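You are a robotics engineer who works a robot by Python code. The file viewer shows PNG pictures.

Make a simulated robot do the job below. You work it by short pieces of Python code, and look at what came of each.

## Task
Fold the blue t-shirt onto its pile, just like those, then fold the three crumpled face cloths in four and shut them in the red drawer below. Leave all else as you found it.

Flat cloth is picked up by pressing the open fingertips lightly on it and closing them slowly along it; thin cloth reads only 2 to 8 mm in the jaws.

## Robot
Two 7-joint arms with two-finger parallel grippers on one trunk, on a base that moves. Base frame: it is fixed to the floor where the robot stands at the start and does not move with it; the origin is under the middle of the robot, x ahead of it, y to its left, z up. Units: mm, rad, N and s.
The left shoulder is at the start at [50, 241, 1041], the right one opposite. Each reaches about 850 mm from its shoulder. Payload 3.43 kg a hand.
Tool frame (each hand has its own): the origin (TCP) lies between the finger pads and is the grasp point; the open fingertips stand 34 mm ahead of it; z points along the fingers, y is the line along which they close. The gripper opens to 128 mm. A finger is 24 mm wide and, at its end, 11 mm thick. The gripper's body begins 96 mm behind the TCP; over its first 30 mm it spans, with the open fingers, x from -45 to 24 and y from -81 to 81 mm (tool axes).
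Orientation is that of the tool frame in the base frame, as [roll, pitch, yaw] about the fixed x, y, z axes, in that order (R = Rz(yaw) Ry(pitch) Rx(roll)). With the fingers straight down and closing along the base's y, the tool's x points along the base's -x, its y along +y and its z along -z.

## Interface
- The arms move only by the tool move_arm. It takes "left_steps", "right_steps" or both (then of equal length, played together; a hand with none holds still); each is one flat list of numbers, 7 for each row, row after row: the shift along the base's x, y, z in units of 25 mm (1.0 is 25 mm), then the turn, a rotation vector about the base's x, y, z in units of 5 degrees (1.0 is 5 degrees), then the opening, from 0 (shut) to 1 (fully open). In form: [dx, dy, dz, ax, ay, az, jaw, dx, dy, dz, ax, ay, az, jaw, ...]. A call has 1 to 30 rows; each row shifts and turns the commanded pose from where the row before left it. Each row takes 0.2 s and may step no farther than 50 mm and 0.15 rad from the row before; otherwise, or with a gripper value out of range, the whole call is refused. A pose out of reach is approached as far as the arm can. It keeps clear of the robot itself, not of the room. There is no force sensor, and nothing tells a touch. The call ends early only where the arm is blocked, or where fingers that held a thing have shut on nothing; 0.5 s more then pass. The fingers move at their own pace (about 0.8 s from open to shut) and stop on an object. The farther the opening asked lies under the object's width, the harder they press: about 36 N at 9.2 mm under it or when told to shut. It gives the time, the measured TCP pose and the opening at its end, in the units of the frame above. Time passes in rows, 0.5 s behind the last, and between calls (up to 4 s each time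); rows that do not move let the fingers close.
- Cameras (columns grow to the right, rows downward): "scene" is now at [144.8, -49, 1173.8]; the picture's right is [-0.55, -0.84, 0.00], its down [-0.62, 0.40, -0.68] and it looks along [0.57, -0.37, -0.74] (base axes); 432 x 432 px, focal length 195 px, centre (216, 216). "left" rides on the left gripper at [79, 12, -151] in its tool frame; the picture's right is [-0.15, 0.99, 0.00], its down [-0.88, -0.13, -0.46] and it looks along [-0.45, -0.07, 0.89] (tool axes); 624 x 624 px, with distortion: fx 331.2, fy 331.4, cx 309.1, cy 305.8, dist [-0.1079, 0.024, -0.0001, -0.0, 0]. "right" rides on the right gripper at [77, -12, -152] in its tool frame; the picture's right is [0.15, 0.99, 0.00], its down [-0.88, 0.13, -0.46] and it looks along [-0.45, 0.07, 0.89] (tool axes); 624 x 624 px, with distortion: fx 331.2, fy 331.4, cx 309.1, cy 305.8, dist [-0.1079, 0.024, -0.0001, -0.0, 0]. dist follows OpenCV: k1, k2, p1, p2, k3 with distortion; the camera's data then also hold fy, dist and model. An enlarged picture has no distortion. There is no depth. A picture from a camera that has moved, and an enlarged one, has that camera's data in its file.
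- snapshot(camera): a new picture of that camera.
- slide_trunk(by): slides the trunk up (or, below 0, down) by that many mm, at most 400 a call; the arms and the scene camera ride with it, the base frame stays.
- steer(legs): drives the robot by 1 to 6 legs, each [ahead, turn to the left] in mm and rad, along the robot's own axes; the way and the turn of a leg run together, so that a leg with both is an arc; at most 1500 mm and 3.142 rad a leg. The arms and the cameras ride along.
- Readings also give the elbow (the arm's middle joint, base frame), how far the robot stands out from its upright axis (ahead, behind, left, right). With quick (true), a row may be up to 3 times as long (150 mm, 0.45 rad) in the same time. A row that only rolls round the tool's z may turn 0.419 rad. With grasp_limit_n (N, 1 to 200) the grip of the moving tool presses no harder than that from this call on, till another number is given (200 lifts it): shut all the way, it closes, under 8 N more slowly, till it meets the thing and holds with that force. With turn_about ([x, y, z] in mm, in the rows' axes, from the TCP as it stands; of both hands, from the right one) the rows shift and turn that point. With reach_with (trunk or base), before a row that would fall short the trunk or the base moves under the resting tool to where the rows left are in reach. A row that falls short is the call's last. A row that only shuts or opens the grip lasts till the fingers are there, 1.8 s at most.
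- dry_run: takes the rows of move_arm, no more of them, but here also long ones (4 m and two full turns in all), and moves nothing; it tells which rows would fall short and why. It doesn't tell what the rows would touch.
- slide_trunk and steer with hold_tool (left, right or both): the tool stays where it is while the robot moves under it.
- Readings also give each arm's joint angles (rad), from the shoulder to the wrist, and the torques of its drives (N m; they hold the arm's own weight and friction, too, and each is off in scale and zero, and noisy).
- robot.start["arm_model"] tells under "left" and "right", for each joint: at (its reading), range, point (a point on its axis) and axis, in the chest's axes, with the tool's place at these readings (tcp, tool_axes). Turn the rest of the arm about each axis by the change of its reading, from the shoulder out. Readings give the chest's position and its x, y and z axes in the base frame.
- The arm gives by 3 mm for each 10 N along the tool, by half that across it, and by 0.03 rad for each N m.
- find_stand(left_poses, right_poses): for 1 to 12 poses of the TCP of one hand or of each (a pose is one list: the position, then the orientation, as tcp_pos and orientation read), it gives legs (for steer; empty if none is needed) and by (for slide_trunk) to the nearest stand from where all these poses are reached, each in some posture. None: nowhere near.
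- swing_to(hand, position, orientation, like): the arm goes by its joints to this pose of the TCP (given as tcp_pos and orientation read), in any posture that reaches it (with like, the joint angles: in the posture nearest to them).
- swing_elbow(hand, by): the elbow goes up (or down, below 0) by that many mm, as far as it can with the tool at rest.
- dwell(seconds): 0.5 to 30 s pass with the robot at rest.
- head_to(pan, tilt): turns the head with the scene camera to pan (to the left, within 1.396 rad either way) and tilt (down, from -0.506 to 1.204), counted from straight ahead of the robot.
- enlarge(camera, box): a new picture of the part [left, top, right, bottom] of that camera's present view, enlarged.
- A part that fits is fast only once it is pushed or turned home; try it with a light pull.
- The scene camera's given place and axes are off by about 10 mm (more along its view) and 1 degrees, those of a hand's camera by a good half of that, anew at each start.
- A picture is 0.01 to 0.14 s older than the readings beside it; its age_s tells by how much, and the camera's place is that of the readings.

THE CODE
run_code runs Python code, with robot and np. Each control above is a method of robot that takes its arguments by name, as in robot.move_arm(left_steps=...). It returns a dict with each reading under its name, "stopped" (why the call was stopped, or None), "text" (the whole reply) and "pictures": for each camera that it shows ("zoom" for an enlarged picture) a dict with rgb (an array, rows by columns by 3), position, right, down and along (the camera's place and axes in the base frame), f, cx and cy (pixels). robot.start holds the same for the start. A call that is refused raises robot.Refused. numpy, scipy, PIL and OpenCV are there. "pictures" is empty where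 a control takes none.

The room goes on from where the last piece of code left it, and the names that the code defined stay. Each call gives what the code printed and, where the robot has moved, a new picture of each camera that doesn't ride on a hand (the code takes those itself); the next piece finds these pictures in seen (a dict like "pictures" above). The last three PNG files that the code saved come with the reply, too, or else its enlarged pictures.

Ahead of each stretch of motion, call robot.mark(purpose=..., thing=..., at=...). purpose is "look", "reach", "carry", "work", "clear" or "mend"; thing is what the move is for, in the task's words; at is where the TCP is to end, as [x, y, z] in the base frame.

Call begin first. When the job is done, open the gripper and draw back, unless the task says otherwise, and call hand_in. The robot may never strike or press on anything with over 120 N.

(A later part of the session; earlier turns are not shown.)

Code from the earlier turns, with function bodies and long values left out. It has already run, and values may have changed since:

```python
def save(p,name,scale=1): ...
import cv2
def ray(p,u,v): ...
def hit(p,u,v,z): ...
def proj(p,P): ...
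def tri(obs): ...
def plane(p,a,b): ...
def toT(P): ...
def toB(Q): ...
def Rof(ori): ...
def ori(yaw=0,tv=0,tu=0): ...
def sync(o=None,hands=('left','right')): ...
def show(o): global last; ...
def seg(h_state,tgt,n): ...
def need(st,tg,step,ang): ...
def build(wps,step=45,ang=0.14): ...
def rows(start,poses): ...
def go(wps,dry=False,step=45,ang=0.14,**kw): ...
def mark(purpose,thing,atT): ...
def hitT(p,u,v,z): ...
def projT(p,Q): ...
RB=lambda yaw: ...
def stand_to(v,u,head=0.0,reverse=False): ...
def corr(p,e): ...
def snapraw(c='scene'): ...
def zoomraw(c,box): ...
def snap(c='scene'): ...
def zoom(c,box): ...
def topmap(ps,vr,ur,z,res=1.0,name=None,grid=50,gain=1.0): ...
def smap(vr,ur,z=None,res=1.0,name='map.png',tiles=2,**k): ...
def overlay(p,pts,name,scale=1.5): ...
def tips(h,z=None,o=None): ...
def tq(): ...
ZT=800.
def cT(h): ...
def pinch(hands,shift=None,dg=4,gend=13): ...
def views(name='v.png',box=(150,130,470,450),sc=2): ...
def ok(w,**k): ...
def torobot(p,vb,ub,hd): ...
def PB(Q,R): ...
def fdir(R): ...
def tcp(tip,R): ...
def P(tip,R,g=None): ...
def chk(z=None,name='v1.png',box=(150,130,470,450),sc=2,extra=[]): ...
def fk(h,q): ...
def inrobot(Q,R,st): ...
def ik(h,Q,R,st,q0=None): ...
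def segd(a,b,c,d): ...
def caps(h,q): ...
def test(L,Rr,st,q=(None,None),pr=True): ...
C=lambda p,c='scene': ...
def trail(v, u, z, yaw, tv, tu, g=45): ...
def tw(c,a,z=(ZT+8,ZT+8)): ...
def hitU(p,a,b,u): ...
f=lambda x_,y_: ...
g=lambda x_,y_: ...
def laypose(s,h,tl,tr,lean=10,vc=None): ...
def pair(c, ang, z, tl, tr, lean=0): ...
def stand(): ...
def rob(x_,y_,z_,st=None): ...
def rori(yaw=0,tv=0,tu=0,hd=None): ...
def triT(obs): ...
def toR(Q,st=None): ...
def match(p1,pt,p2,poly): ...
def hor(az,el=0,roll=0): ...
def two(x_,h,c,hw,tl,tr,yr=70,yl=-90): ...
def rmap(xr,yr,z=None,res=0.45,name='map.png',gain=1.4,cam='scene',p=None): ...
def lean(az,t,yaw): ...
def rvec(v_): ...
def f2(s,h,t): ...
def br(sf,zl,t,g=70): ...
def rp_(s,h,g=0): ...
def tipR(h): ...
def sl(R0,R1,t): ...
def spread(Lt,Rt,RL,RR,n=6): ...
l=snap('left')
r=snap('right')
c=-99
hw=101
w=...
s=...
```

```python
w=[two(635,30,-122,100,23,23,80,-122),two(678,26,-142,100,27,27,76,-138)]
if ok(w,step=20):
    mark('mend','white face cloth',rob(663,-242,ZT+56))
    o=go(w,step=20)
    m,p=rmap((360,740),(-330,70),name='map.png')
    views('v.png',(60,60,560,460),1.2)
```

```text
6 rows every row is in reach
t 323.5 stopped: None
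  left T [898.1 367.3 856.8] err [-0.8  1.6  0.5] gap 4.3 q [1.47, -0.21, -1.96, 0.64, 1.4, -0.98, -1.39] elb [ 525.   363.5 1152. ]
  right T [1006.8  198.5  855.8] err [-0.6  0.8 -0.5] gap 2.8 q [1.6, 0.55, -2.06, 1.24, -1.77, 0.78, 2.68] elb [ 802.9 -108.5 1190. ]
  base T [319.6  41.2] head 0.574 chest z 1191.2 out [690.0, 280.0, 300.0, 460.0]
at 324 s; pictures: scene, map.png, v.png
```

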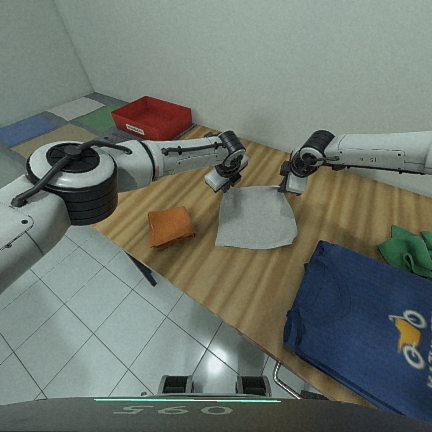

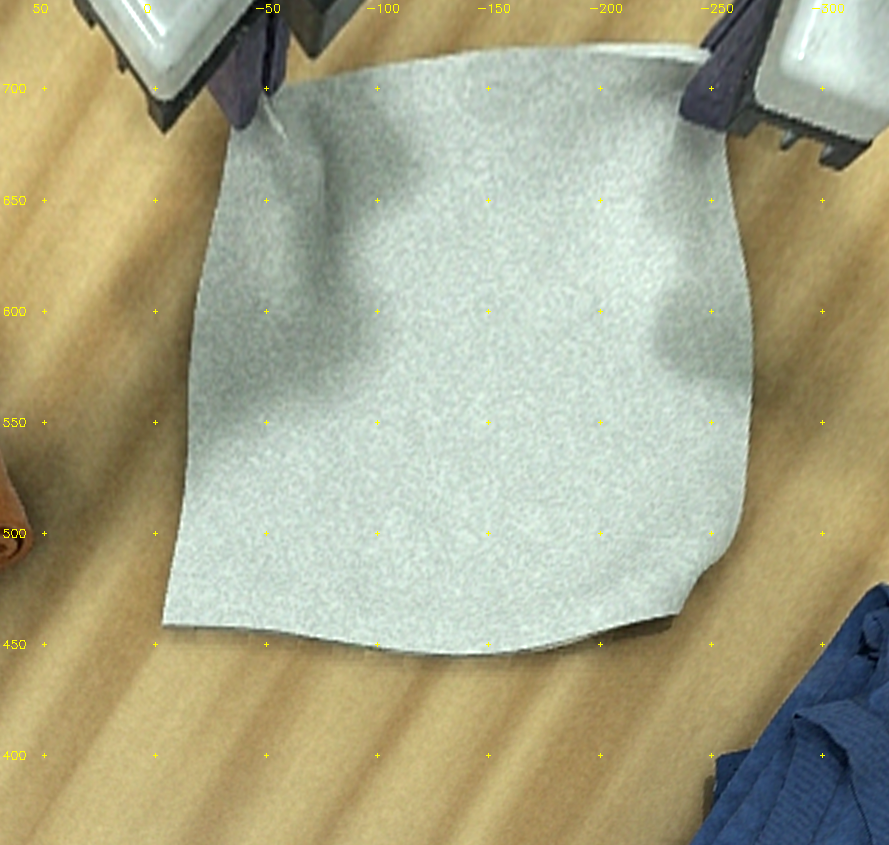

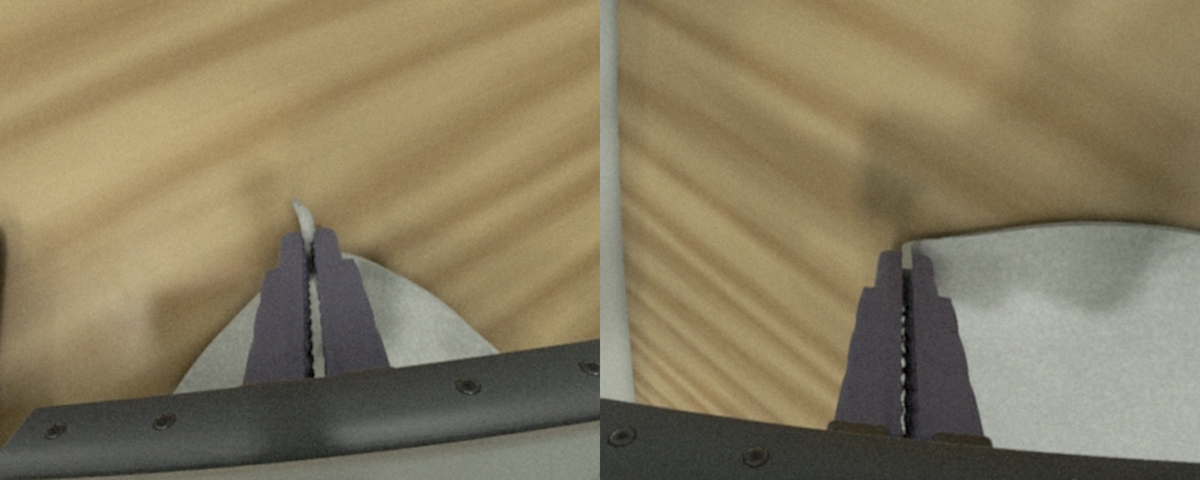

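```python
w=[two(712,24,-98,100,30,30,76,-138)]
if ok(w,step=16):
    mark('mend','white face cloth',rob(695,-198,ZT+54))
    o=go(w,step=16)
    m,p=rmap((400,780),(-290,110),name='map.png')
    views('v.png',(60,60,560,460),1.2)
```

```text
4 rows every row is in reach
t 324.9 stopped: None
  left T [901.3 420.9 853.5] err [-0.9  0.7  0.1] gap 4.3 q [1.44, -0.13, -1.96, 0.62, 1.36, -0.9, -1.45] elb [ 516.6  385.  1146. ]
  right T [1009.8  253.2  853.1] err [-1.   1.  -0.3] gap 2.8 q [1.56, 0.39, -2.06, 1.06, -1.76, 0.76, 2.7] elb [ 794.1  -58.8 1179. ]
  base T [319.6  41.2] head 0.574 chest z 1191.9 out [730.0, 280.0, 300.0, 420.0]
at 325 s; pictures: scene, map.png, v.png
```

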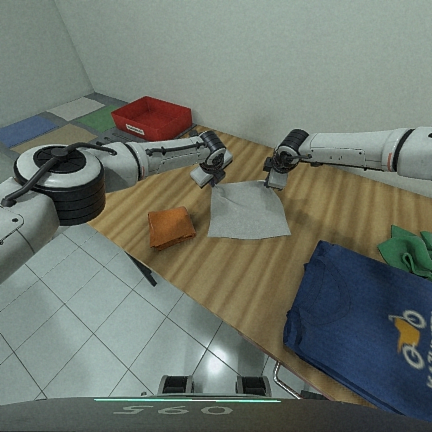

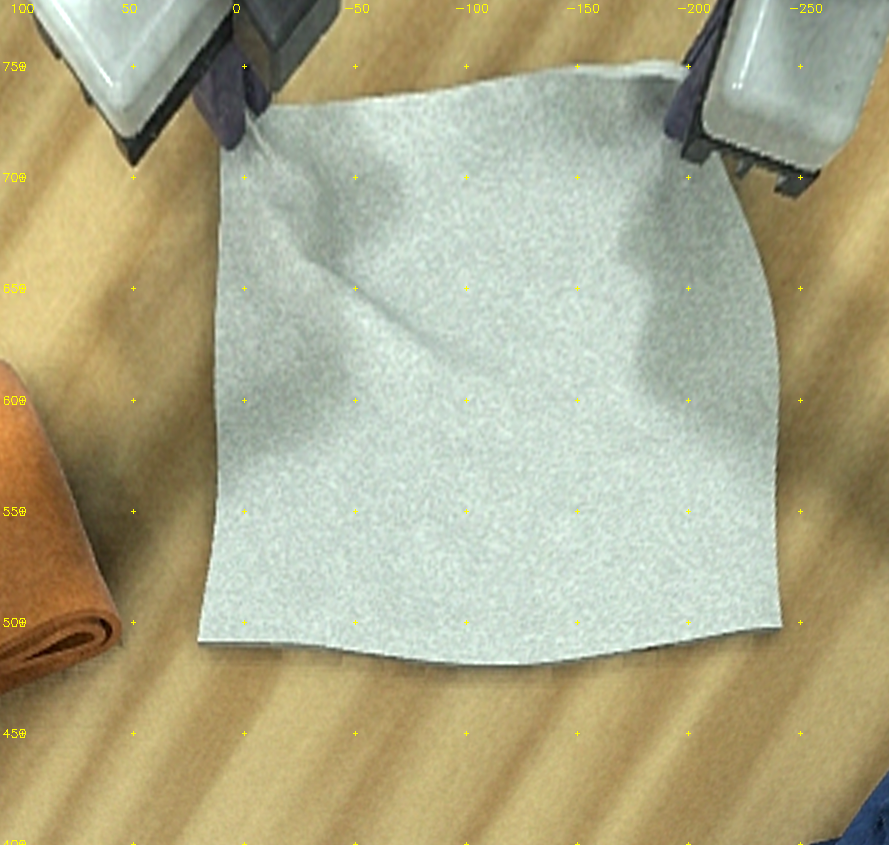

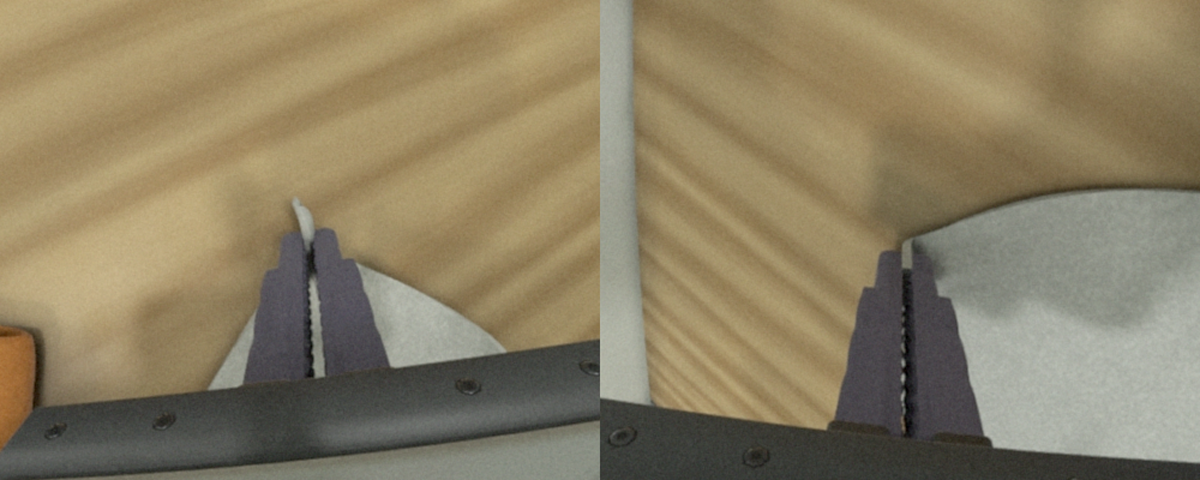

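```python
w=[two(690,58,-102,101,32,32,80,-125),two(650,82,-107,102,35,35,84,-110),two(605,85,-112,103,38,38,87,-98),two(560,62,-115,104,40,40,90,-92),two(530,34,-116,105,42,42,90,-90),two(521,18,-116,105,42,42,90,-90)]
if ok(w,step=30):
    mark('work','white face cloth',rob(500,-221,ZT+43))
    o=go(w,step=30)
    m,p=rmap((420,720),(-290,70),name='map.png')
    views('v.png',(60,60,560,460),1.2)
```

```text
11 rows every row is in reach
t 327.5 stopped: None
  left T [743.6 303.3 844.2] err [-0.4  0.8  0.9] gap 4.2 q [1.57, 0.06, -2.14, 1.75, 0.69, -1.26, 0.5] elb [ 490.7  441.3 1180. ]
  right T [857.4 127.2 843.4] err [-0.6  1.1  0.1] gap 2.8 q [1.04, 0.96, -1.58, 2.1, -2.81, 1.15, 3.01] elb [ 764.8 -247.7 1093. ]
  base T [319.6  41.2] head 0.574 chest z 1191.8 out [530.0, 280.0, 310.0, 540.0]
at 327 s; pictures: scene, map.png, v.png
```

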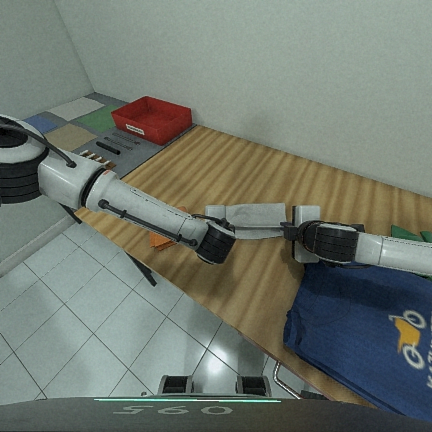

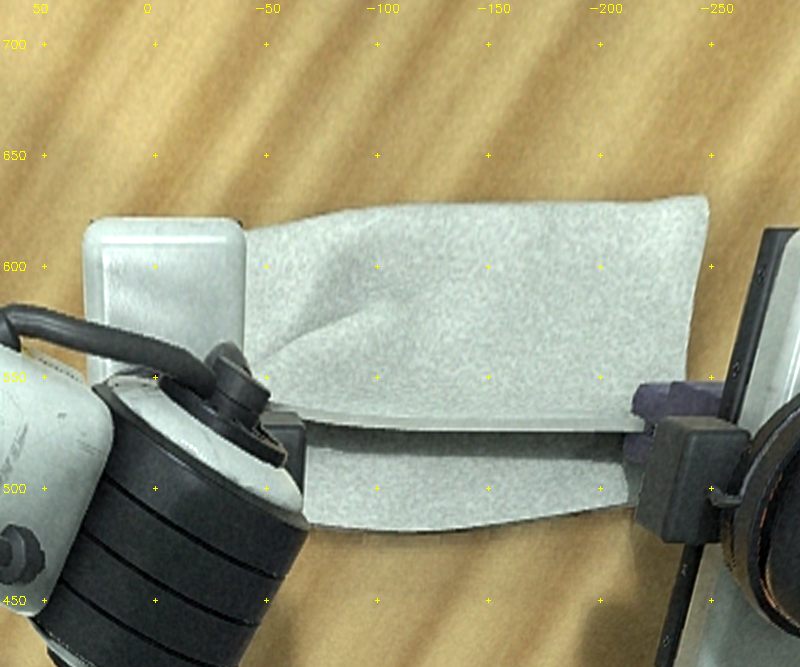

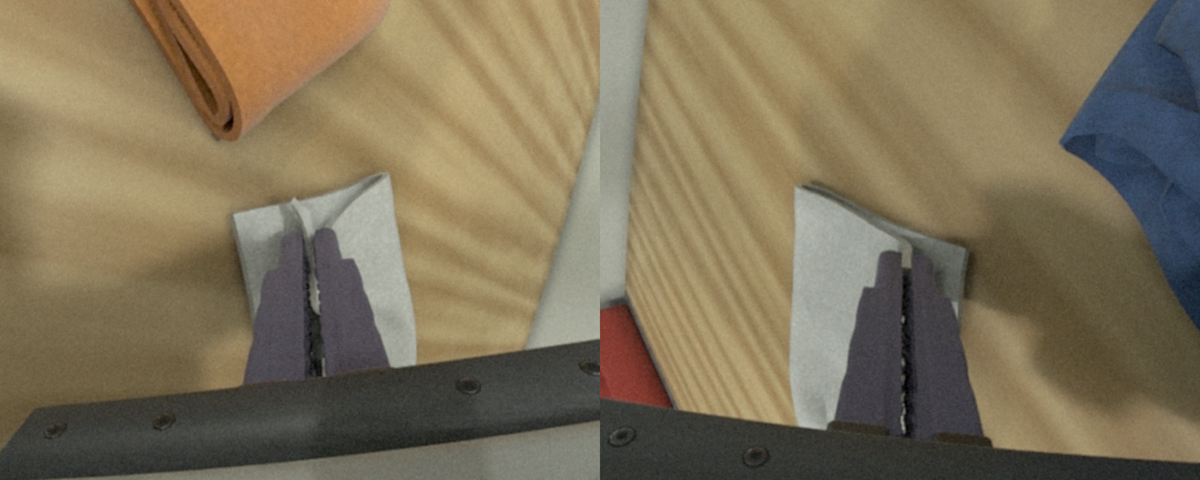

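```python
RL,RR=rori(-90,42),rori(90,42)
w=[dict(left=P(rob(516,-10,ZT+22),RL,22),right=P(rob(517,-222,ZT+22),RR,22),n=3),
   dict(left=P(rob(490,-6,ZT+58),RL,26),right=P(rob(488,-224,ZT+56),RR,26),n=2),
   dict(left=P(rob(480,90,ZT+130),rori(-70,40,-15),26),right=P(rob(490,-200,ZT+125),rori(55,25),36)),
   dict(left=P(rob(490,210,ZT+200),hor(-45,-30),26),right=P(rob(520,-90,ZT+130),rori(10,8),46))]
if ok(w):
    mark('clear','white face cloth',rob(516,-90,ZT+164))
    o=go(w)
    m,p=rmap((420,720),(-290,70),name='map.png')
    r=snap('right');save(r,'r.png')
```

```text
16 rows right hand would fall short: row 11, 12, 13, 14, 15, 16 (row 11: joint 6, 7 at its end (1 is at the shoulder); short by 10.0 mm and 0.07 rad; another posture of the arm reaches the last pose; with reach_with the robot looks for a place from which the rows are in reach)
at 327 s; pictures: scene
```

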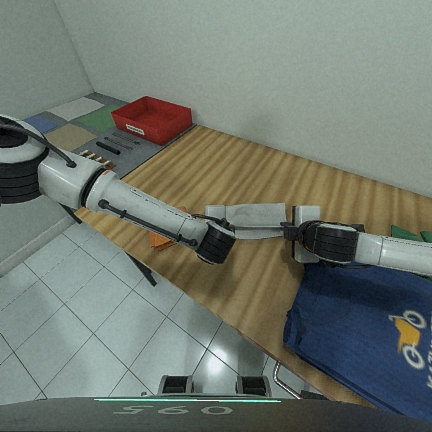

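```python
am=robot.start['arm_model']['right']
print([j['range'] for j in am['joints']] if 'joints' in am else am)
w=[dict(left=P(rob(516,-10,ZT+22),RL,22),right=P(rob(517,-222,ZT+22),RR,22),n=3),
   dict(left=P(rob(490,-6,ZT+58),RL,26),right=P(rob(488,-224,ZT+56),RR,26),n=2),
   dict(left=P(rob(480,90,ZT+130),rori(-70,40,-15),26),right=P(rob(490,-200,ZT+125),rori(125,25),36)),
   dict(left=P(rob(490,210,ZT+200),hor(-45,-30),26),right=P(rob(530,-60,ZT+110),rori(180,6),46))]
ok(w)
w2=w+[dict(right=P(rob(556,-10,ZT+3),rori(180,0),46)),dict(right=P(rob(556,-100,ZT+70),rori(180,0,25),0)),dict(right=P(rob(556,-190,ZT+25),rori(180,0,50),0))]
ok(w2)
```

```text
{'at': [0.16598, 1.8223, -0.03508, 2.0944, 1.85302, -1.5605, 0.49812], 'range': [[-1.15192, 2.96706], [-0.40143, 2.56563], [-2.56563, 2.56563], [0.03491, 2.51327], [-2.86234, 2.86234], [-2.00713, 2.00713], [-3.00197, 3.00197]], 'point': [[50.0, -176.7, 0.0], [50.0, -241.1, 0.0], [46.2, -331.2, 22.8], [57.1, -541.6, 78.7], [150.7, -512.7, 83.4], [330.0, -415.4, 81.7], [330.1, -415.4, 26.7]], 'axis': [[0.0, -1.0, 0.0], [-0.9863, 0.0, -0.1652], [-0.0411, -0.9686, 0.2454], [-0.1254, 0.2487, 0.9604], [0.879, 0.4767, -0.0086], [0.4767, -0.879, 0.0], [0.0014, 0.0008, -1.0]], 'slides': [False, False, False, False, False, False, False], 'tcp': [330.3, -415.2, -154.3], 'tool_axes': [[-1.0, 0.0011, -0.0014], [0.0011, 1.0, 0.0008], [0.0014, 0.0008, -1.0]]}
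18 rows every row is in reach
29 rows every row is in reach
at 327 s; pictures: scene
```

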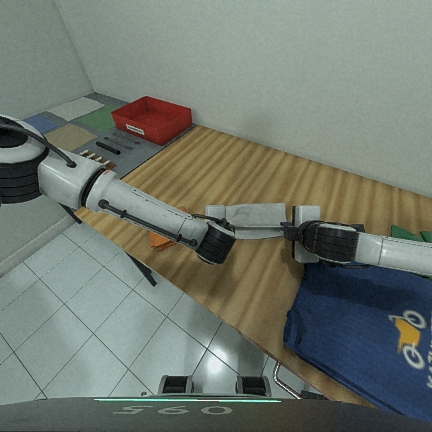

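```python
mark('clear','white face cloth',rob(526,-60,ZT+144))
o=go(w)
m,p=rmap((420,720),(-290,70),name='map.png')
r=snap('right');save(r,'r.png')
l=snap('left');save(l,'l.png')
```

```text
t 331.7 stopped: None
  left T [ 588.4  491.5 1017.4] err [0.1 1.7 0.4] gap 26.2 q [1.84, 1.52, -2.06, 2.2, 1.71, -0.35, -0.29] elb [  93.5  549.3 1191. ]
  right T [793.8 277.6 943.8] err [-0.5  1.  -0. ] gap 45.7 q [1.45, 0.31, -1.43, 1.42, -1.79, 1.61, 1.1] elb [ 785.5  -34.2 1157. ]
  base T [319.7  41.1] head 0.574 chest z 1191.2 out [610.0, 280.0, 610.0, 380.0]
at 332 s; pictures: scene, map.png, r.png, l.png
```

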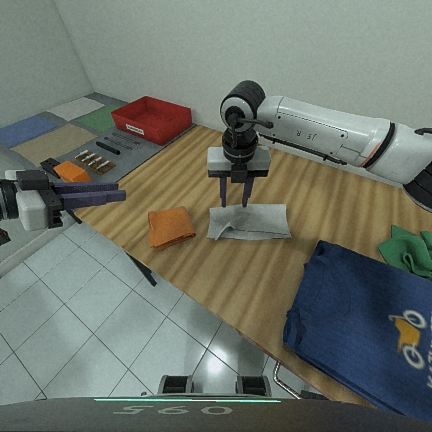

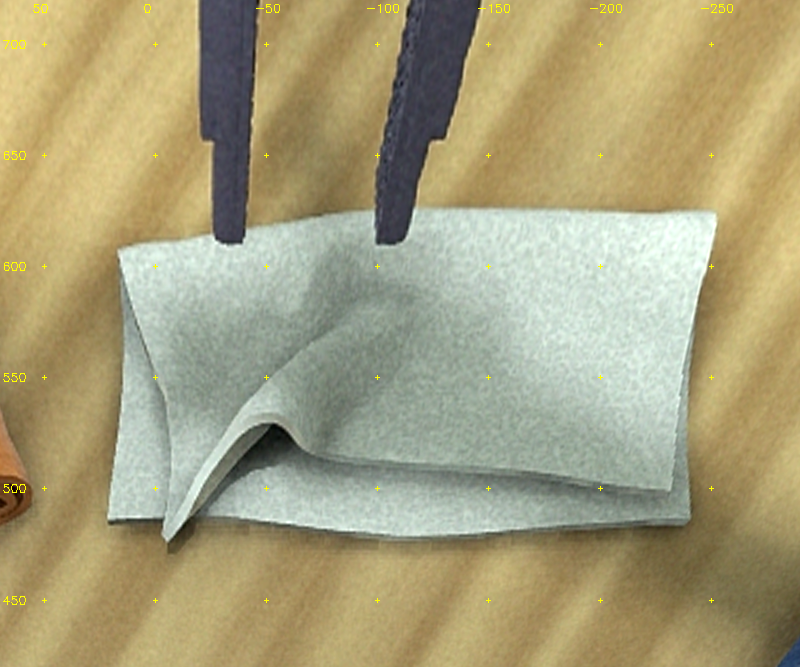

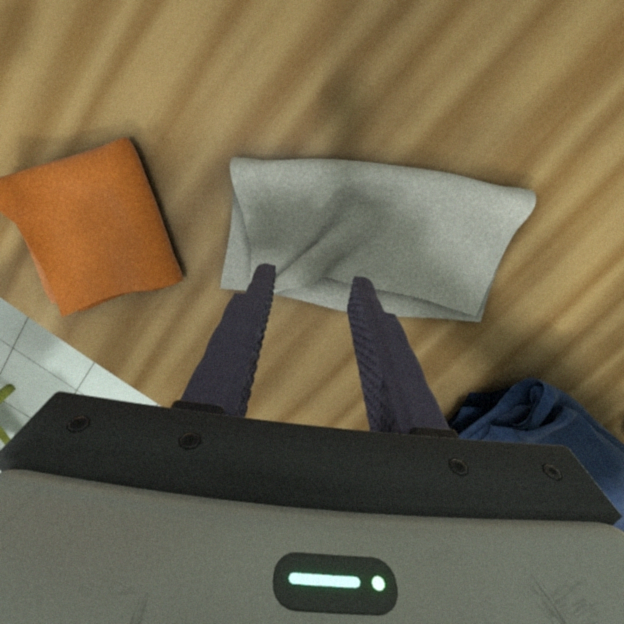

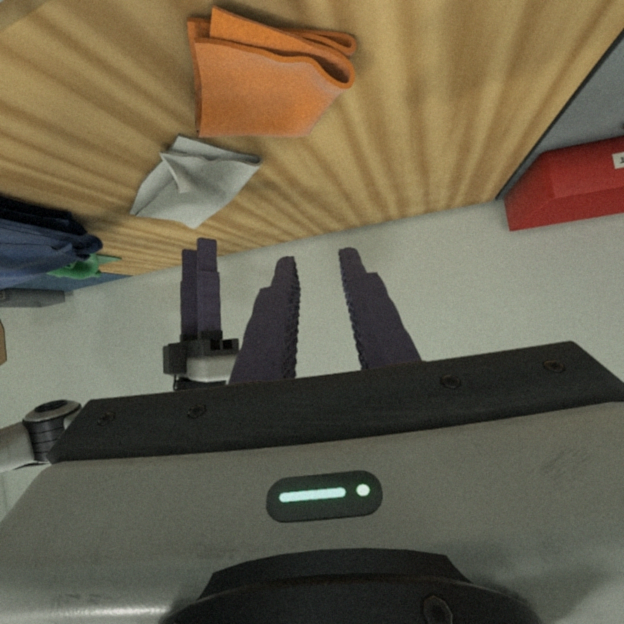

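```python
zl=zoom('left',[125,115,265,255]);save(zl,'l.png',1.4)
zr=zoom('right',[205,140,385,320]);save(zr,'r.png',1.4)
zs=zoom('scene',[195,185,267,257]);save(zs,'s.png',2)
```

```text
at 332 s; pictures: l.png, r.png, s.png
```

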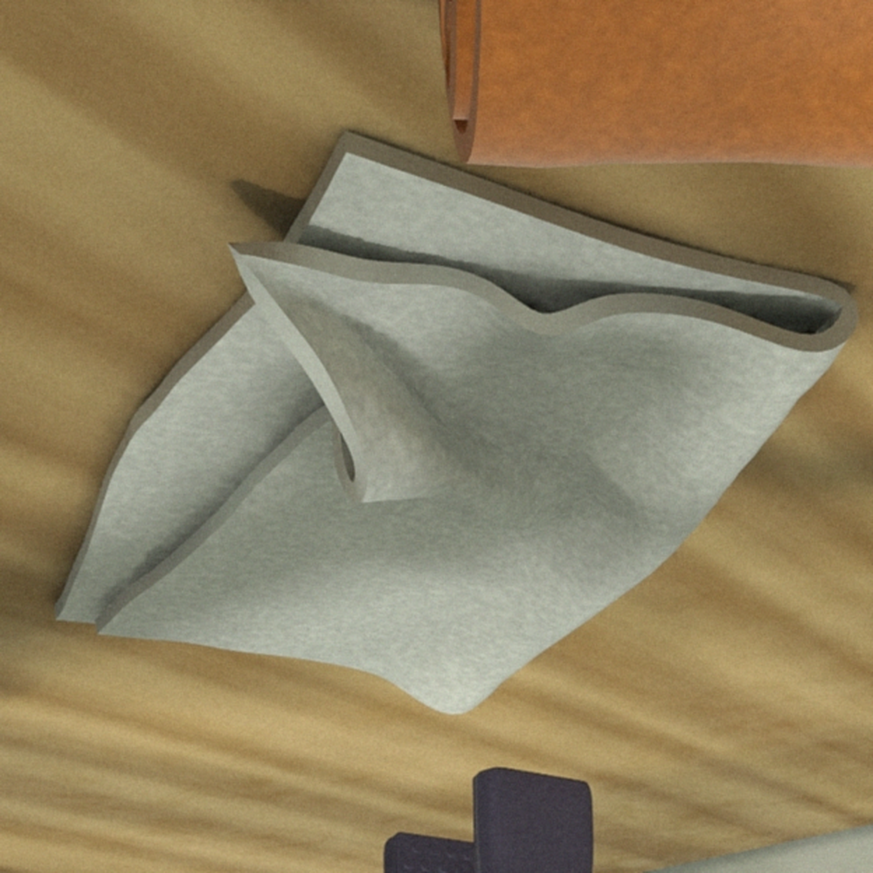

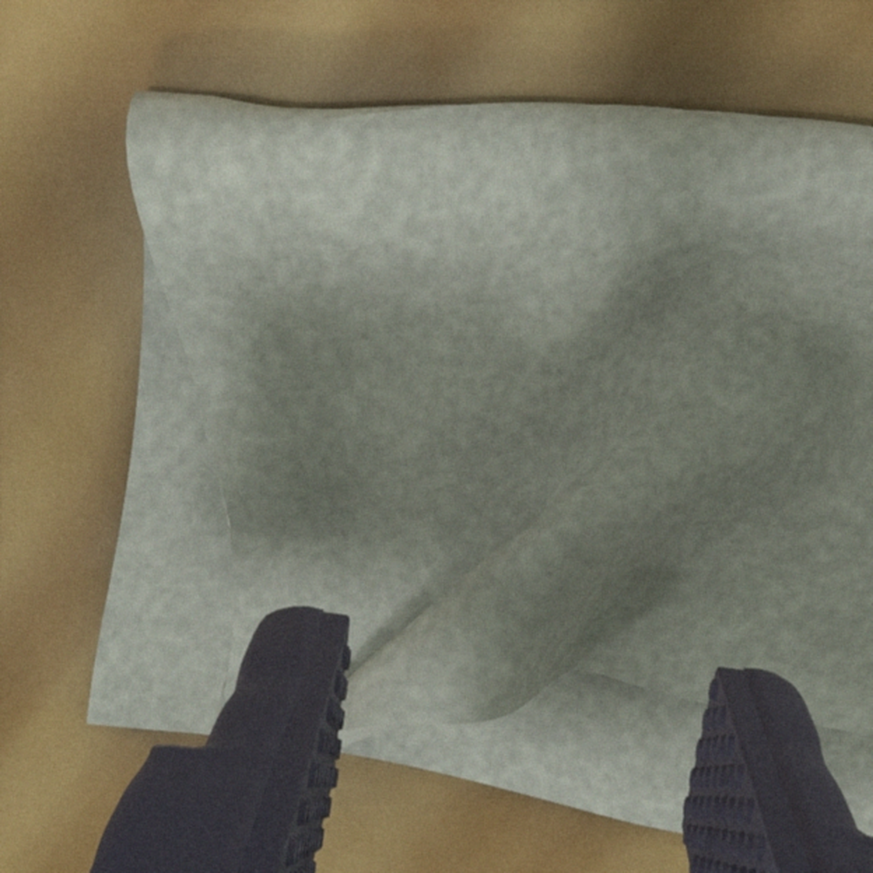

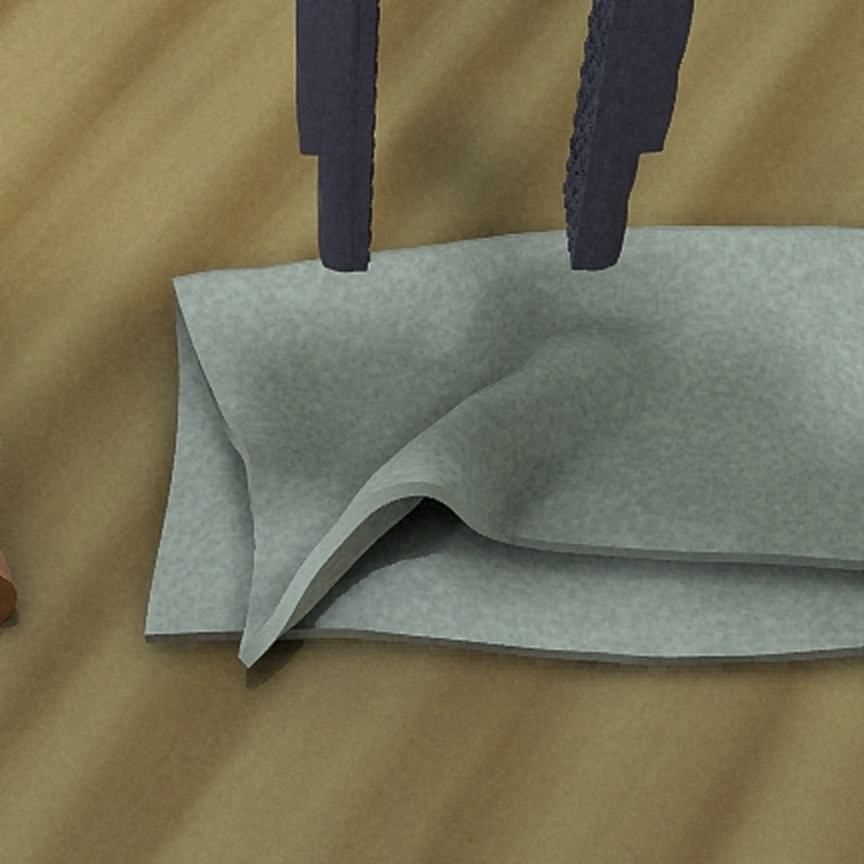

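```python
polyL=np.array([(232,246),(258,298),(290,348),(320,392),(343,430),(358,465),(360,495)])/1.4
for pt in [(246,660),(280,620),(310,570),(345,520),(385,480),(420,478)]:
    X,res=match(zs,(pt[0]/2,pt[1]/2),zl,polyL);print(pt,toR(X),np.round(res,1))
X,res=triT([(zs,246/2,660/2),(zl,232/1.4,246/1.4)]);print('corner',toR(X),res)
X,res=triT([(zs,245/2,460/2),(zl,545/1.4,332/1.4),(zr,228/1.4,522/1.4)]);print('kink',toR(X),res)
X,res=triT([(zs,147/2,635/2),(zl,347/1.4,152/1.4),(zr,88/1.4,722/1.4)]);print('low corner',toR(X),res)
X,res=triT([(zs,174/2,280/2),(zl,835/1.4,345/1.4),(zr,130/1.4,100/1.4)]);print('fold end',toR(X),res)
```

```text
(246, 660) [470.6  -5.  816.7] [0. 0.]
(280, 620) [478.3 -13.6 823.1] [0.1 0.1]
(310, 570) [488.  -21.2 831.1] [0. 0.]
(345, 520) [497.5 -30.  839.2] [0. 0.]
(385, 480) [503.4 -39.9 846.6] [0.9 0.9]
(420, 478) [506.8 -49.  842.6] [0.9 0.9]
corner [470.6  -5.  816.1] [0.4, 0.4]
kink [532.   -4.6 819. ] [0.8, 1.0, 0.4]
low corner [484.7  20.9 806.7] [0.4, 0.2, 0.4]
fold end [596.8  15.9 817.4] [1.0, 2.9, 3.5]
at 332 s; pictures: none, as the robot has not moved
```

```python
R=rori(180,0)
w=[dict(right=P(rob(515,-57,ZT+56),R,0),n=3),dict(right=P(rob(513,-46,ZT+32),R,0),n=2),dict(right=P(rob(510,-32,ZT+14),R,0),n=2),
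   dict(right=P(rob(507,-15,ZT+10),R,0),n=2),dict(right=P(rob(503,8,ZT+10),R,0),n=2),dict(right=P(rob(520,8,ZT+40),R,0)),dict(right=P(rob(545,-5,ZT+62),R,46),n=2)]
if ok(w):
    mark('mend','white face cloth',rob(503,8,ZT+44))
    o=go(w)
    m,p=rmap((420,720),(-290,70),name='map.png')
    zl=zoom('left',[125,115,265,255]);save(zl,'l.png',1.4)
    r=snap('right');save(r,'r.png')
```

```text
14 rows every row is in reach
t 334.9 stopped: None
  left T [ 588.1  491.2 1017.4] err [-0.2  1.4  0.4] gap 26.2 q [1.84, 1.52, -2.06, 2.2, 1.71, -0.35, -0.29] elb [  93.5  549.3 1191. ]
  right T [778.9 334.  896.1] err [-1.2  1.2  0.1] gap 45.5 q [1.39, 0.05, -1.46, 1.02, -1.77, 1.57, 0.96] elb [ 748.1   35.7 1138. ]
  base T [319.6  41.2] head 0.574 chest z 1191.2 out [650.0, 280.0, 610.0, 300.0]
at 335 s; pictures: scene, map.png, l.png, r.png
```

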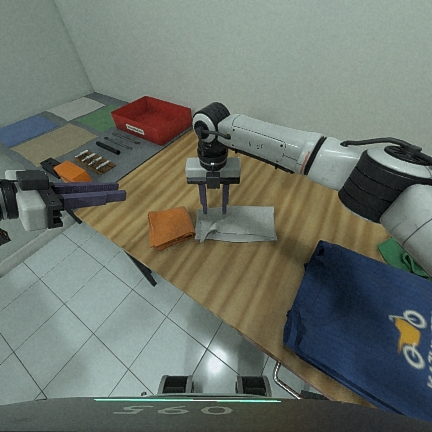

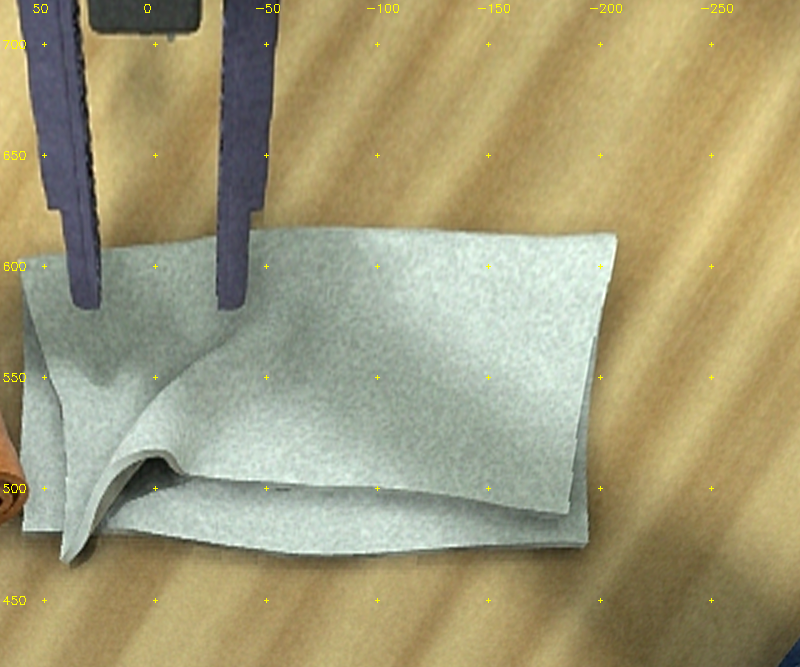

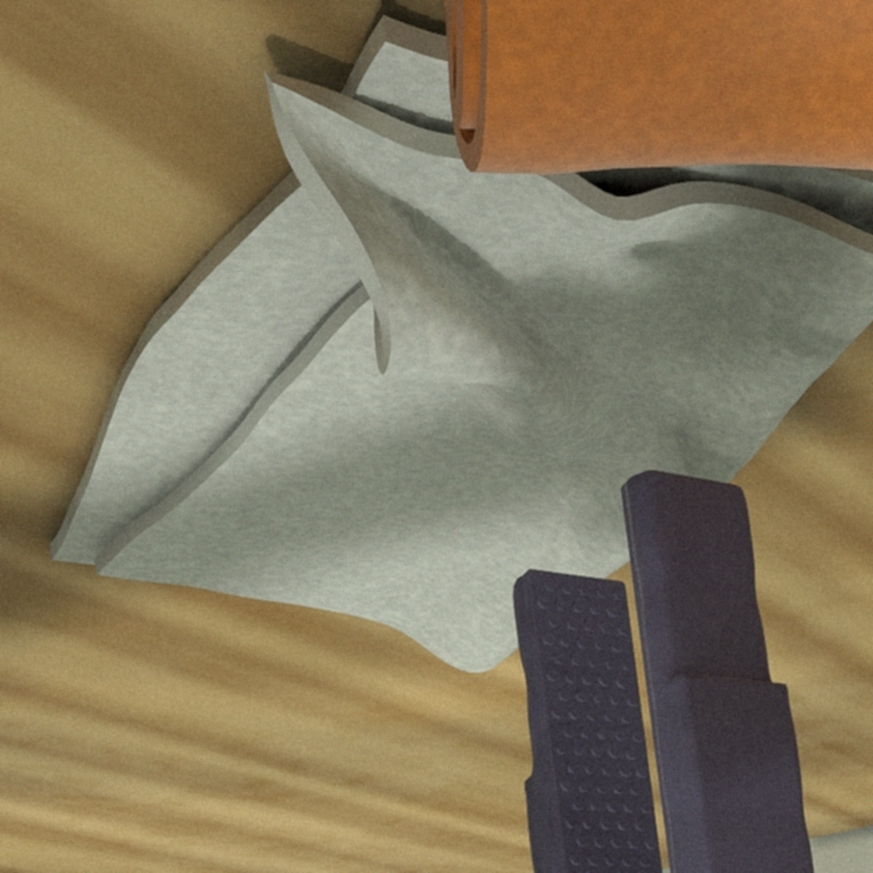

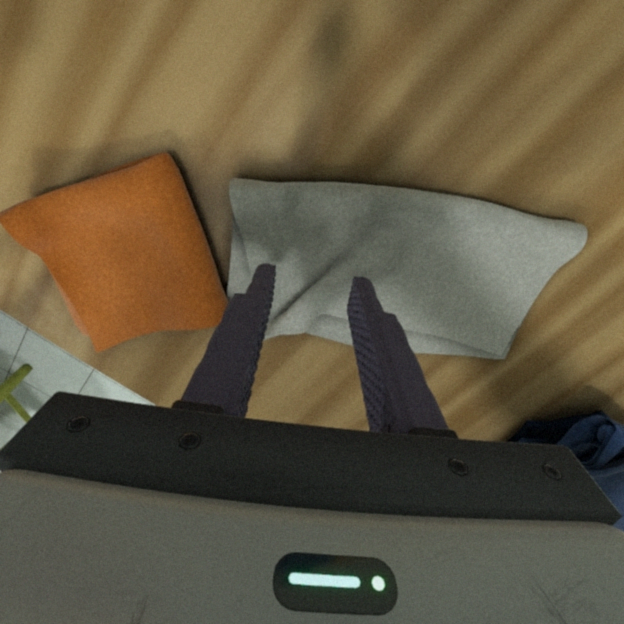

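```python
def hmap(pa,pb,xr,yr,zs_=np.arange(800,852,1.5),res=0.8,win=17):
    sc=[]
    def hp(p,z):
        m,_=rmap(xr,yr,z=z,res=res,name=None,gain=1.0,p=p);return m
    import functools
    st=stand();xs=np.arange(xr[1],xr[0],-res)-res/2;ys=np.arange(yr[1],yr[0],-res)-res/2
    Y,X=np.meshgrid(ys,xs);a=np.radians(st[2]);V=st[0]+X*np.cos(a)-Y*np.sin(a);U=st[1]+X*np.sin(a)+Y*np.cos(a)
    gs=[cv2.cvtColor(np.asarray(p['rgb']).astype(np.uint8),cv2.COLOR_RGB2GRAY).astype(np.float32) for p in(pa,pb)]
    for z in zs_:
        Q=np.stack([V,U,np.full_like(V,z)],-1).reshape(-1,3);ims=[]
        for p,g in zip((pa,pb),gs):
            uv=projT(p,Q).reshape(V.shape+(2,)).astype(np.float32)-.5
            im=cv2.remap(g,uv[...,0],uv[...,1],cv2.INTER_LINEAR);im=cv2.GaussianBlur(im,(0,0),0.9)-cv2.GaussianBlur(im,(0,0),3.5);ims.append(np.clip(im,-4,4))
        f=lambda x:cv2.blur(x,(win,win))
        sc.append(f(ims[0]*ims[1])/np.sqrt(f(ims[0]**2)*f(ims[1]**2)+1e-6))
    sc=np.array(sc);return xs,ys,zs_[sc.argmax(0)],sc.max(0)
zs=zoom('scene',[190,190,262,262]);zr=zoom('right',[210,140,450,380])
xs,ys,H,S=hmap(zs,zr,(470,630),(-130,70))
np.set_printoptions(linewidth=220)
print('    ',' '.join('%4d'%y for y in ys[6::15]))
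for i in range(6,len(xs),12): print('%4d'%xs[i],' '.join(('%4d'%(H[i,j]-800) if S[i,j]>.45 else '   .') for j in range(6,len(ys),15)))
save(zs,'s.png',2);save(zr,'r.png',1.4)
```

```text
64   52   40   28   16    4   -7  -19  -31  -43  -55  -67  -79  -91 -103 -115 -127
 624    .    .    .    .    .    .   51    3   49    .   10   12    .    .    .    .    .
 615    .    7    .    .    .    6    .    .    .    .   15   16   16    .    .    .    .
 605    .   10    .    .    .   13   12   13    .    .   15   15   16    .    .    .    .
 596    .   13    .    .   15   13   12   36   51    .    .   30   21    .    .    .    .
 586    .    .    .    .    .   19   21    .    .    .    .    .    .    .    .    .    .
 576   24   24    .    .    .    .    .    .    .    .    .    .    .    .    .    .    .
 567   15   24    .   42    .    .   12    .    .    .    .   10    9    9    .    .    .
 557    3   15   13   13   10    .   12    .    .    .    .    .    9    9    .    .    .
 548   15   15   13   12   10   10    .   51    .    .    .   10    9    9    9    .    .
 538   12   25    .    .   10    .    .    .    .    .    .    9    9    9    9    .    .
 528   48   31    .   40    .   27   25    .    .    .    .    9    9    9    9    .    .
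 519   16    7    .    .   27   27   27    .    .    .    .    .    .   10    9    9    .
 509   16    0    .    .   28   27   34    .   12    .    .    .    0   10   10   10    .
 500    .    .    .    .   28   34    .    .   10    .    .    .    .    .   10   10   10
 490    .    .    .    .    6   34    .   28   30    .    .    .    .    .   27   10   10
 480    .    .    .   28    .   10    6    6    6    .    .    .    .    .   13    4    6
 471    .    .    .   34    0   10    6    6    6    6    .   51   49   48   45    4    6
at 335 s; pictures: s.png, r.png
```

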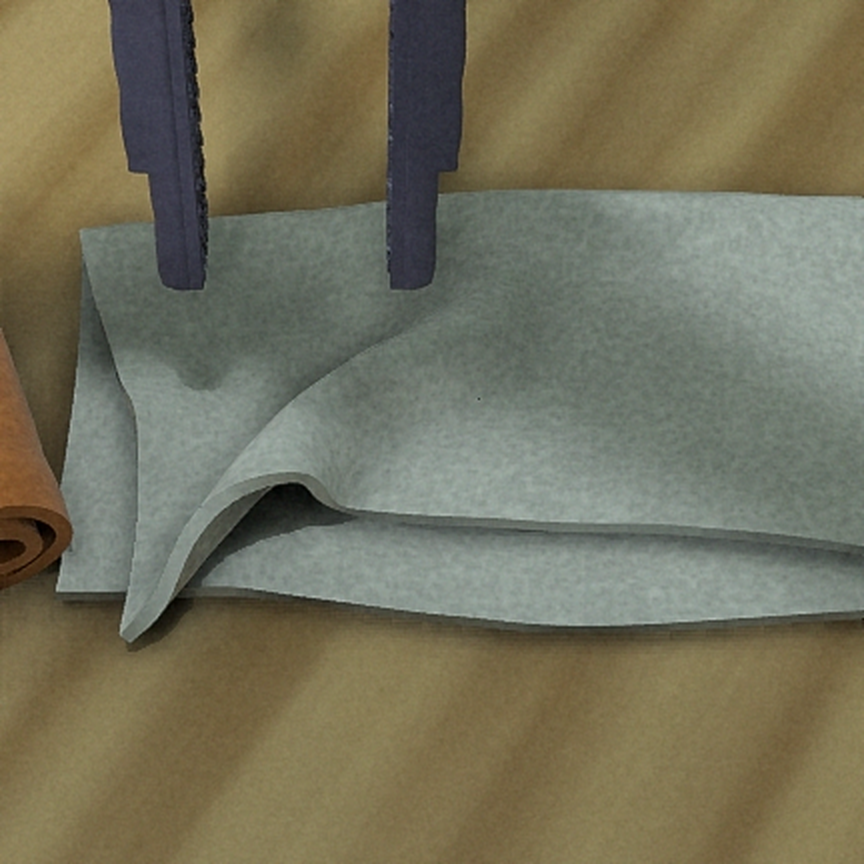

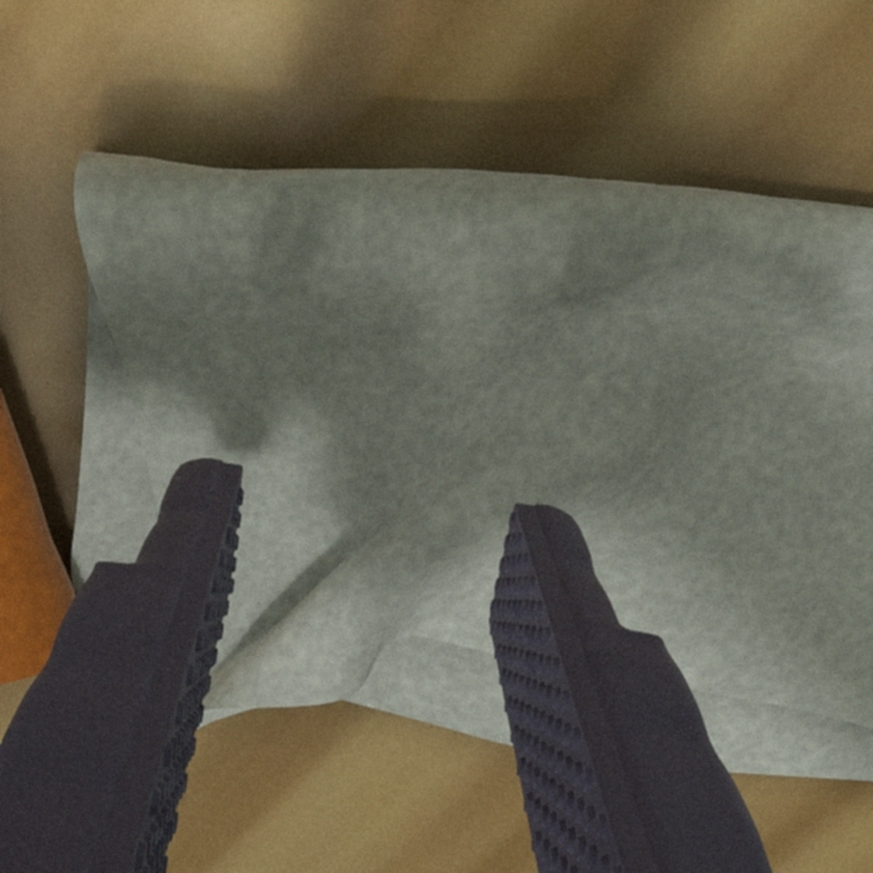

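```python
R=rori(180,4)
w=[dict(right=P(rob(578,25,ZT+26),R,24),n=2),dict(right=P(rob(580,25,ZT+11.5),R,24),n=2),dict(right=P(rob(620,29,ZT+11),R,24),n=5),
   dict(right=P(rob(620,29,ZT+34),R,24)),dict(right=P(rob(585,28,ZT+62),R,46),n=2)]
if ok(w):
    mark('mend','white face cloth',rob(618,29,ZT+45))
    o=go(w)
    m,p=rmap((420,720),(-250,110),name='map.png')
    zl=zoom('left',[135,95,295,255]);save(zl,'l.png',1.4)
    r=snap('right');save(r,'r.png')
```

```text
12 rows right hand would fall short: row 8, 9 (row 8: the arm is stretched; short by 8.0 mm and 0.0 rad; another posture of the arm reaches the last pose; with reach_with the robot looks for a place from which the rows are in reach)
at 335 s; pictures: scene
```

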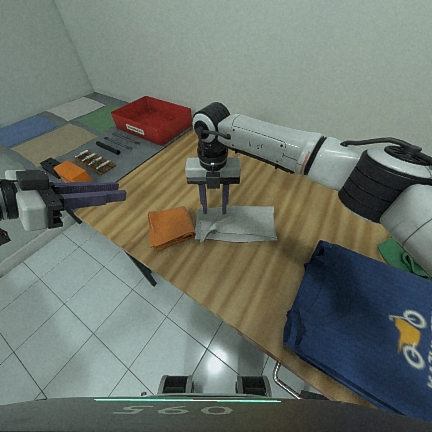

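```python
R=rori(180,11)
w=[dict(right=P(rob(582,25,ZT+27),R,24),n=2),dict(right=P(rob(584,25,ZT+12.8),R,24),n=2),dict(right=P(rob(625,29,ZT+12.3),R,24),n=5),
   dict(right=P(rob(625,29,ZT+34),R,24)),dict(right=P(rob(580,20,ZT+66),rori(180,6),46),n=2)]
if ok(w):
    mark('mend','white face cloth',rob(618,29,ZT+45))
    o=go(w)
    m,p=rmap((420,720),(-250,110),name='map.png')
    zl=zoom('left',[135,95,295,255]);save(zl,'l.png',1.4)
    r=snap('right');save(r,'r.png')
```

```text
12 rows every row is in reach
t 337.8 stopped: None
  left T [ 588.   491.3 1017.2] err [-0.3  1.5  0.2] gap 26.2 q [1.84, 1.52, -2.06, 2.2, 1.71, -0.35, -0.29] elb [  93.5  549.3 1191. ]
  right T [792.5 372.2 900.2] err [-0.3  1.3  0.4] gap 45.5 q [1.42, -0.04, -1.48, 0.89, -1.84, 1.48, 0.93] elb [ 730.5   60.7 1145. ]
  base T [319.6  41.2] head 0.574 chest z 1191.2 out [660.0, 280.0, 610.0, 290.0]
at 338 s; pictures: scene, map.png, l.png, r.png
```

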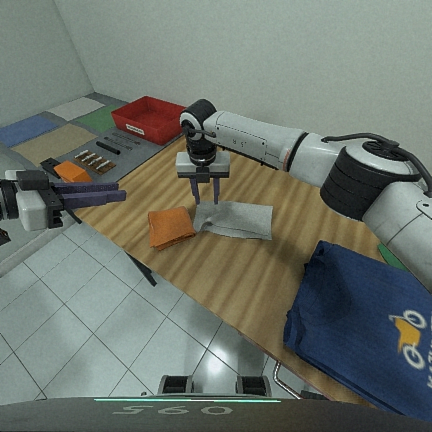

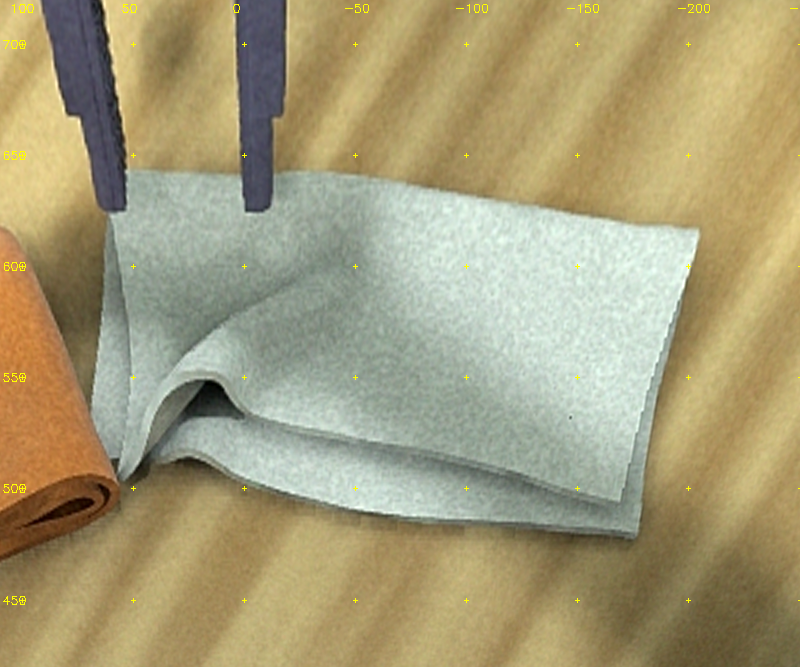

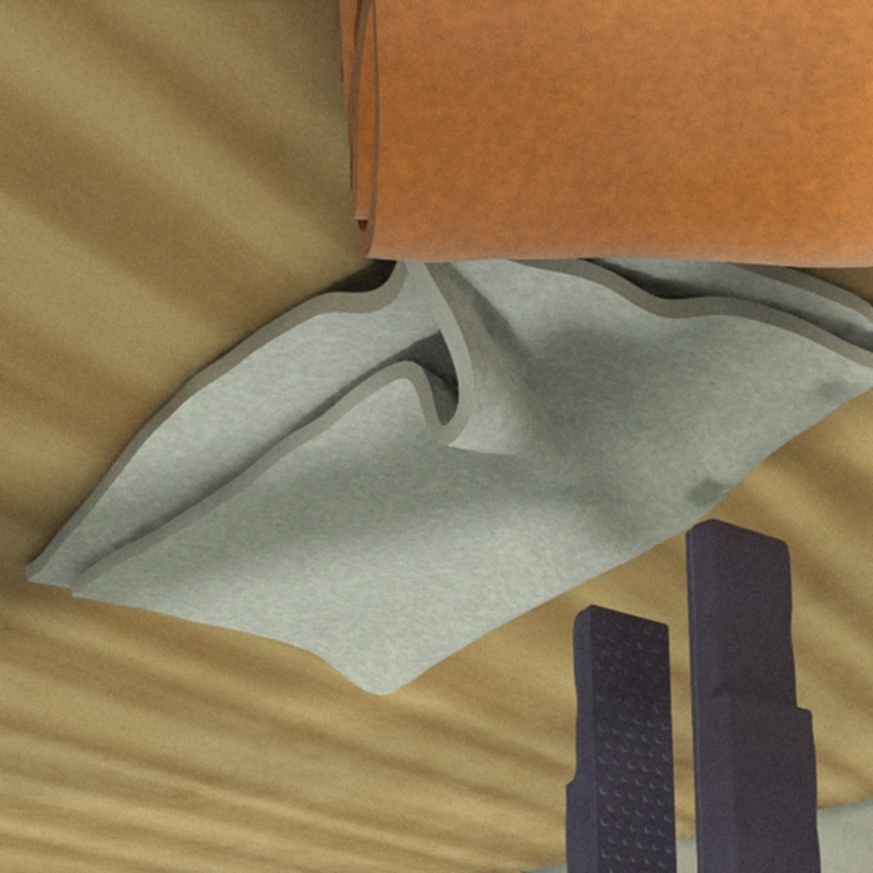

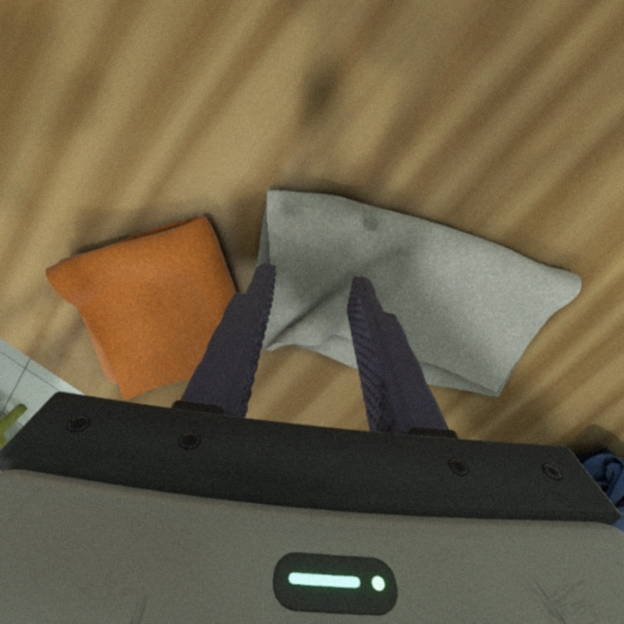

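```python
zs=zoom('scene',[170,185,242,257]);zr=zoom('right',[220,220,400,400])
save(zs,'s.png',2);save(zr,'r.png',1.4)
xs,ys,H,S=hmap(zs,zr,(490,600),(-50,80),win=13)
print('    ',' '.join('%4d'%y for y in ys[4::8]))
for i in range(4,len(xs),8): print('%4d'%xs[i],' '.join(('%4d'%(H[i,j]-800) if S[i,j]>.5 else '   .') for j in range(4,len(ys),8)))
m,_=rmap((470,620),(-60,100),z=812,res=0.2,name='map.png',p=zr)
```

```text
76   70   63   57   50   44   38   31   25   18   12    6    0   -6  -13  -19  -25  -32  -38  -45
 596   30    0    4    .   24    .   16   12    .   10    9   12   12   12   12   10   45    .    .    .
 590   31    1    0   12   24    .    .    .    .   33    .   12    .    .    .    .    .    .    .    .
 583    0    1    0    .    .   13    .    .    .   10    .    .    .    .    .    .    .    .    .    .
 577    0    0   37   48    .   13    .    .    .   10    .    .    .    .   22   10    .   22    .    .
 570   48   28   36   39    .    0   13   12   12    .    .    .   13   30    .    .    .   27    .    .
 564   51    .   27   36   12   12   13   12    .    .    .    .   25   37    .    .    .    .    .    .
 558   18   13   22    .   12   12   12   12    .   27   24    .   25    .    .    .    .    .    .    .
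 551   16   13   13    0   22   36    .    .   15   27    .    .    .    .    .   21    .    .    .    3
 545    .    .    .    .   13   22   33   13   28    .    .   48    .    .    .   27    .    .    .    3
 538    .    .    .    .   13   13    .   15   30   30   30    .   48    .    3   31    .    .    .    .
 532    .    .   51    .   13   15   16   16   31   34   34   51    .   13   12    .    .    .    .    .
 526    .    .   51    .   15   25   15    6    6    6   39    .    .    .   12    .    4    6    .    .
 519    .    .    .    .    .   25    .    .   10   49   16    .   31   30    .    1    .   12    3    3
 513    .    .    .    .    .    7    .    9    9    9    9   33   31   31   31   31    .    .    .    .
 506    .    .    .   16   19    4    .   28   28    9   48    7    6    6    6   42    .    .    .    .
 500    .    .    .    .   22   22   30   30   31    9    7    6    6    6    6    6    6    .    .    .
 494    .    .    .    .    0   24   25    9    0    1    1    .    4    4    6    6   33    .   51   48
at 338 s; pictures: s.png, r.png, map.png
```

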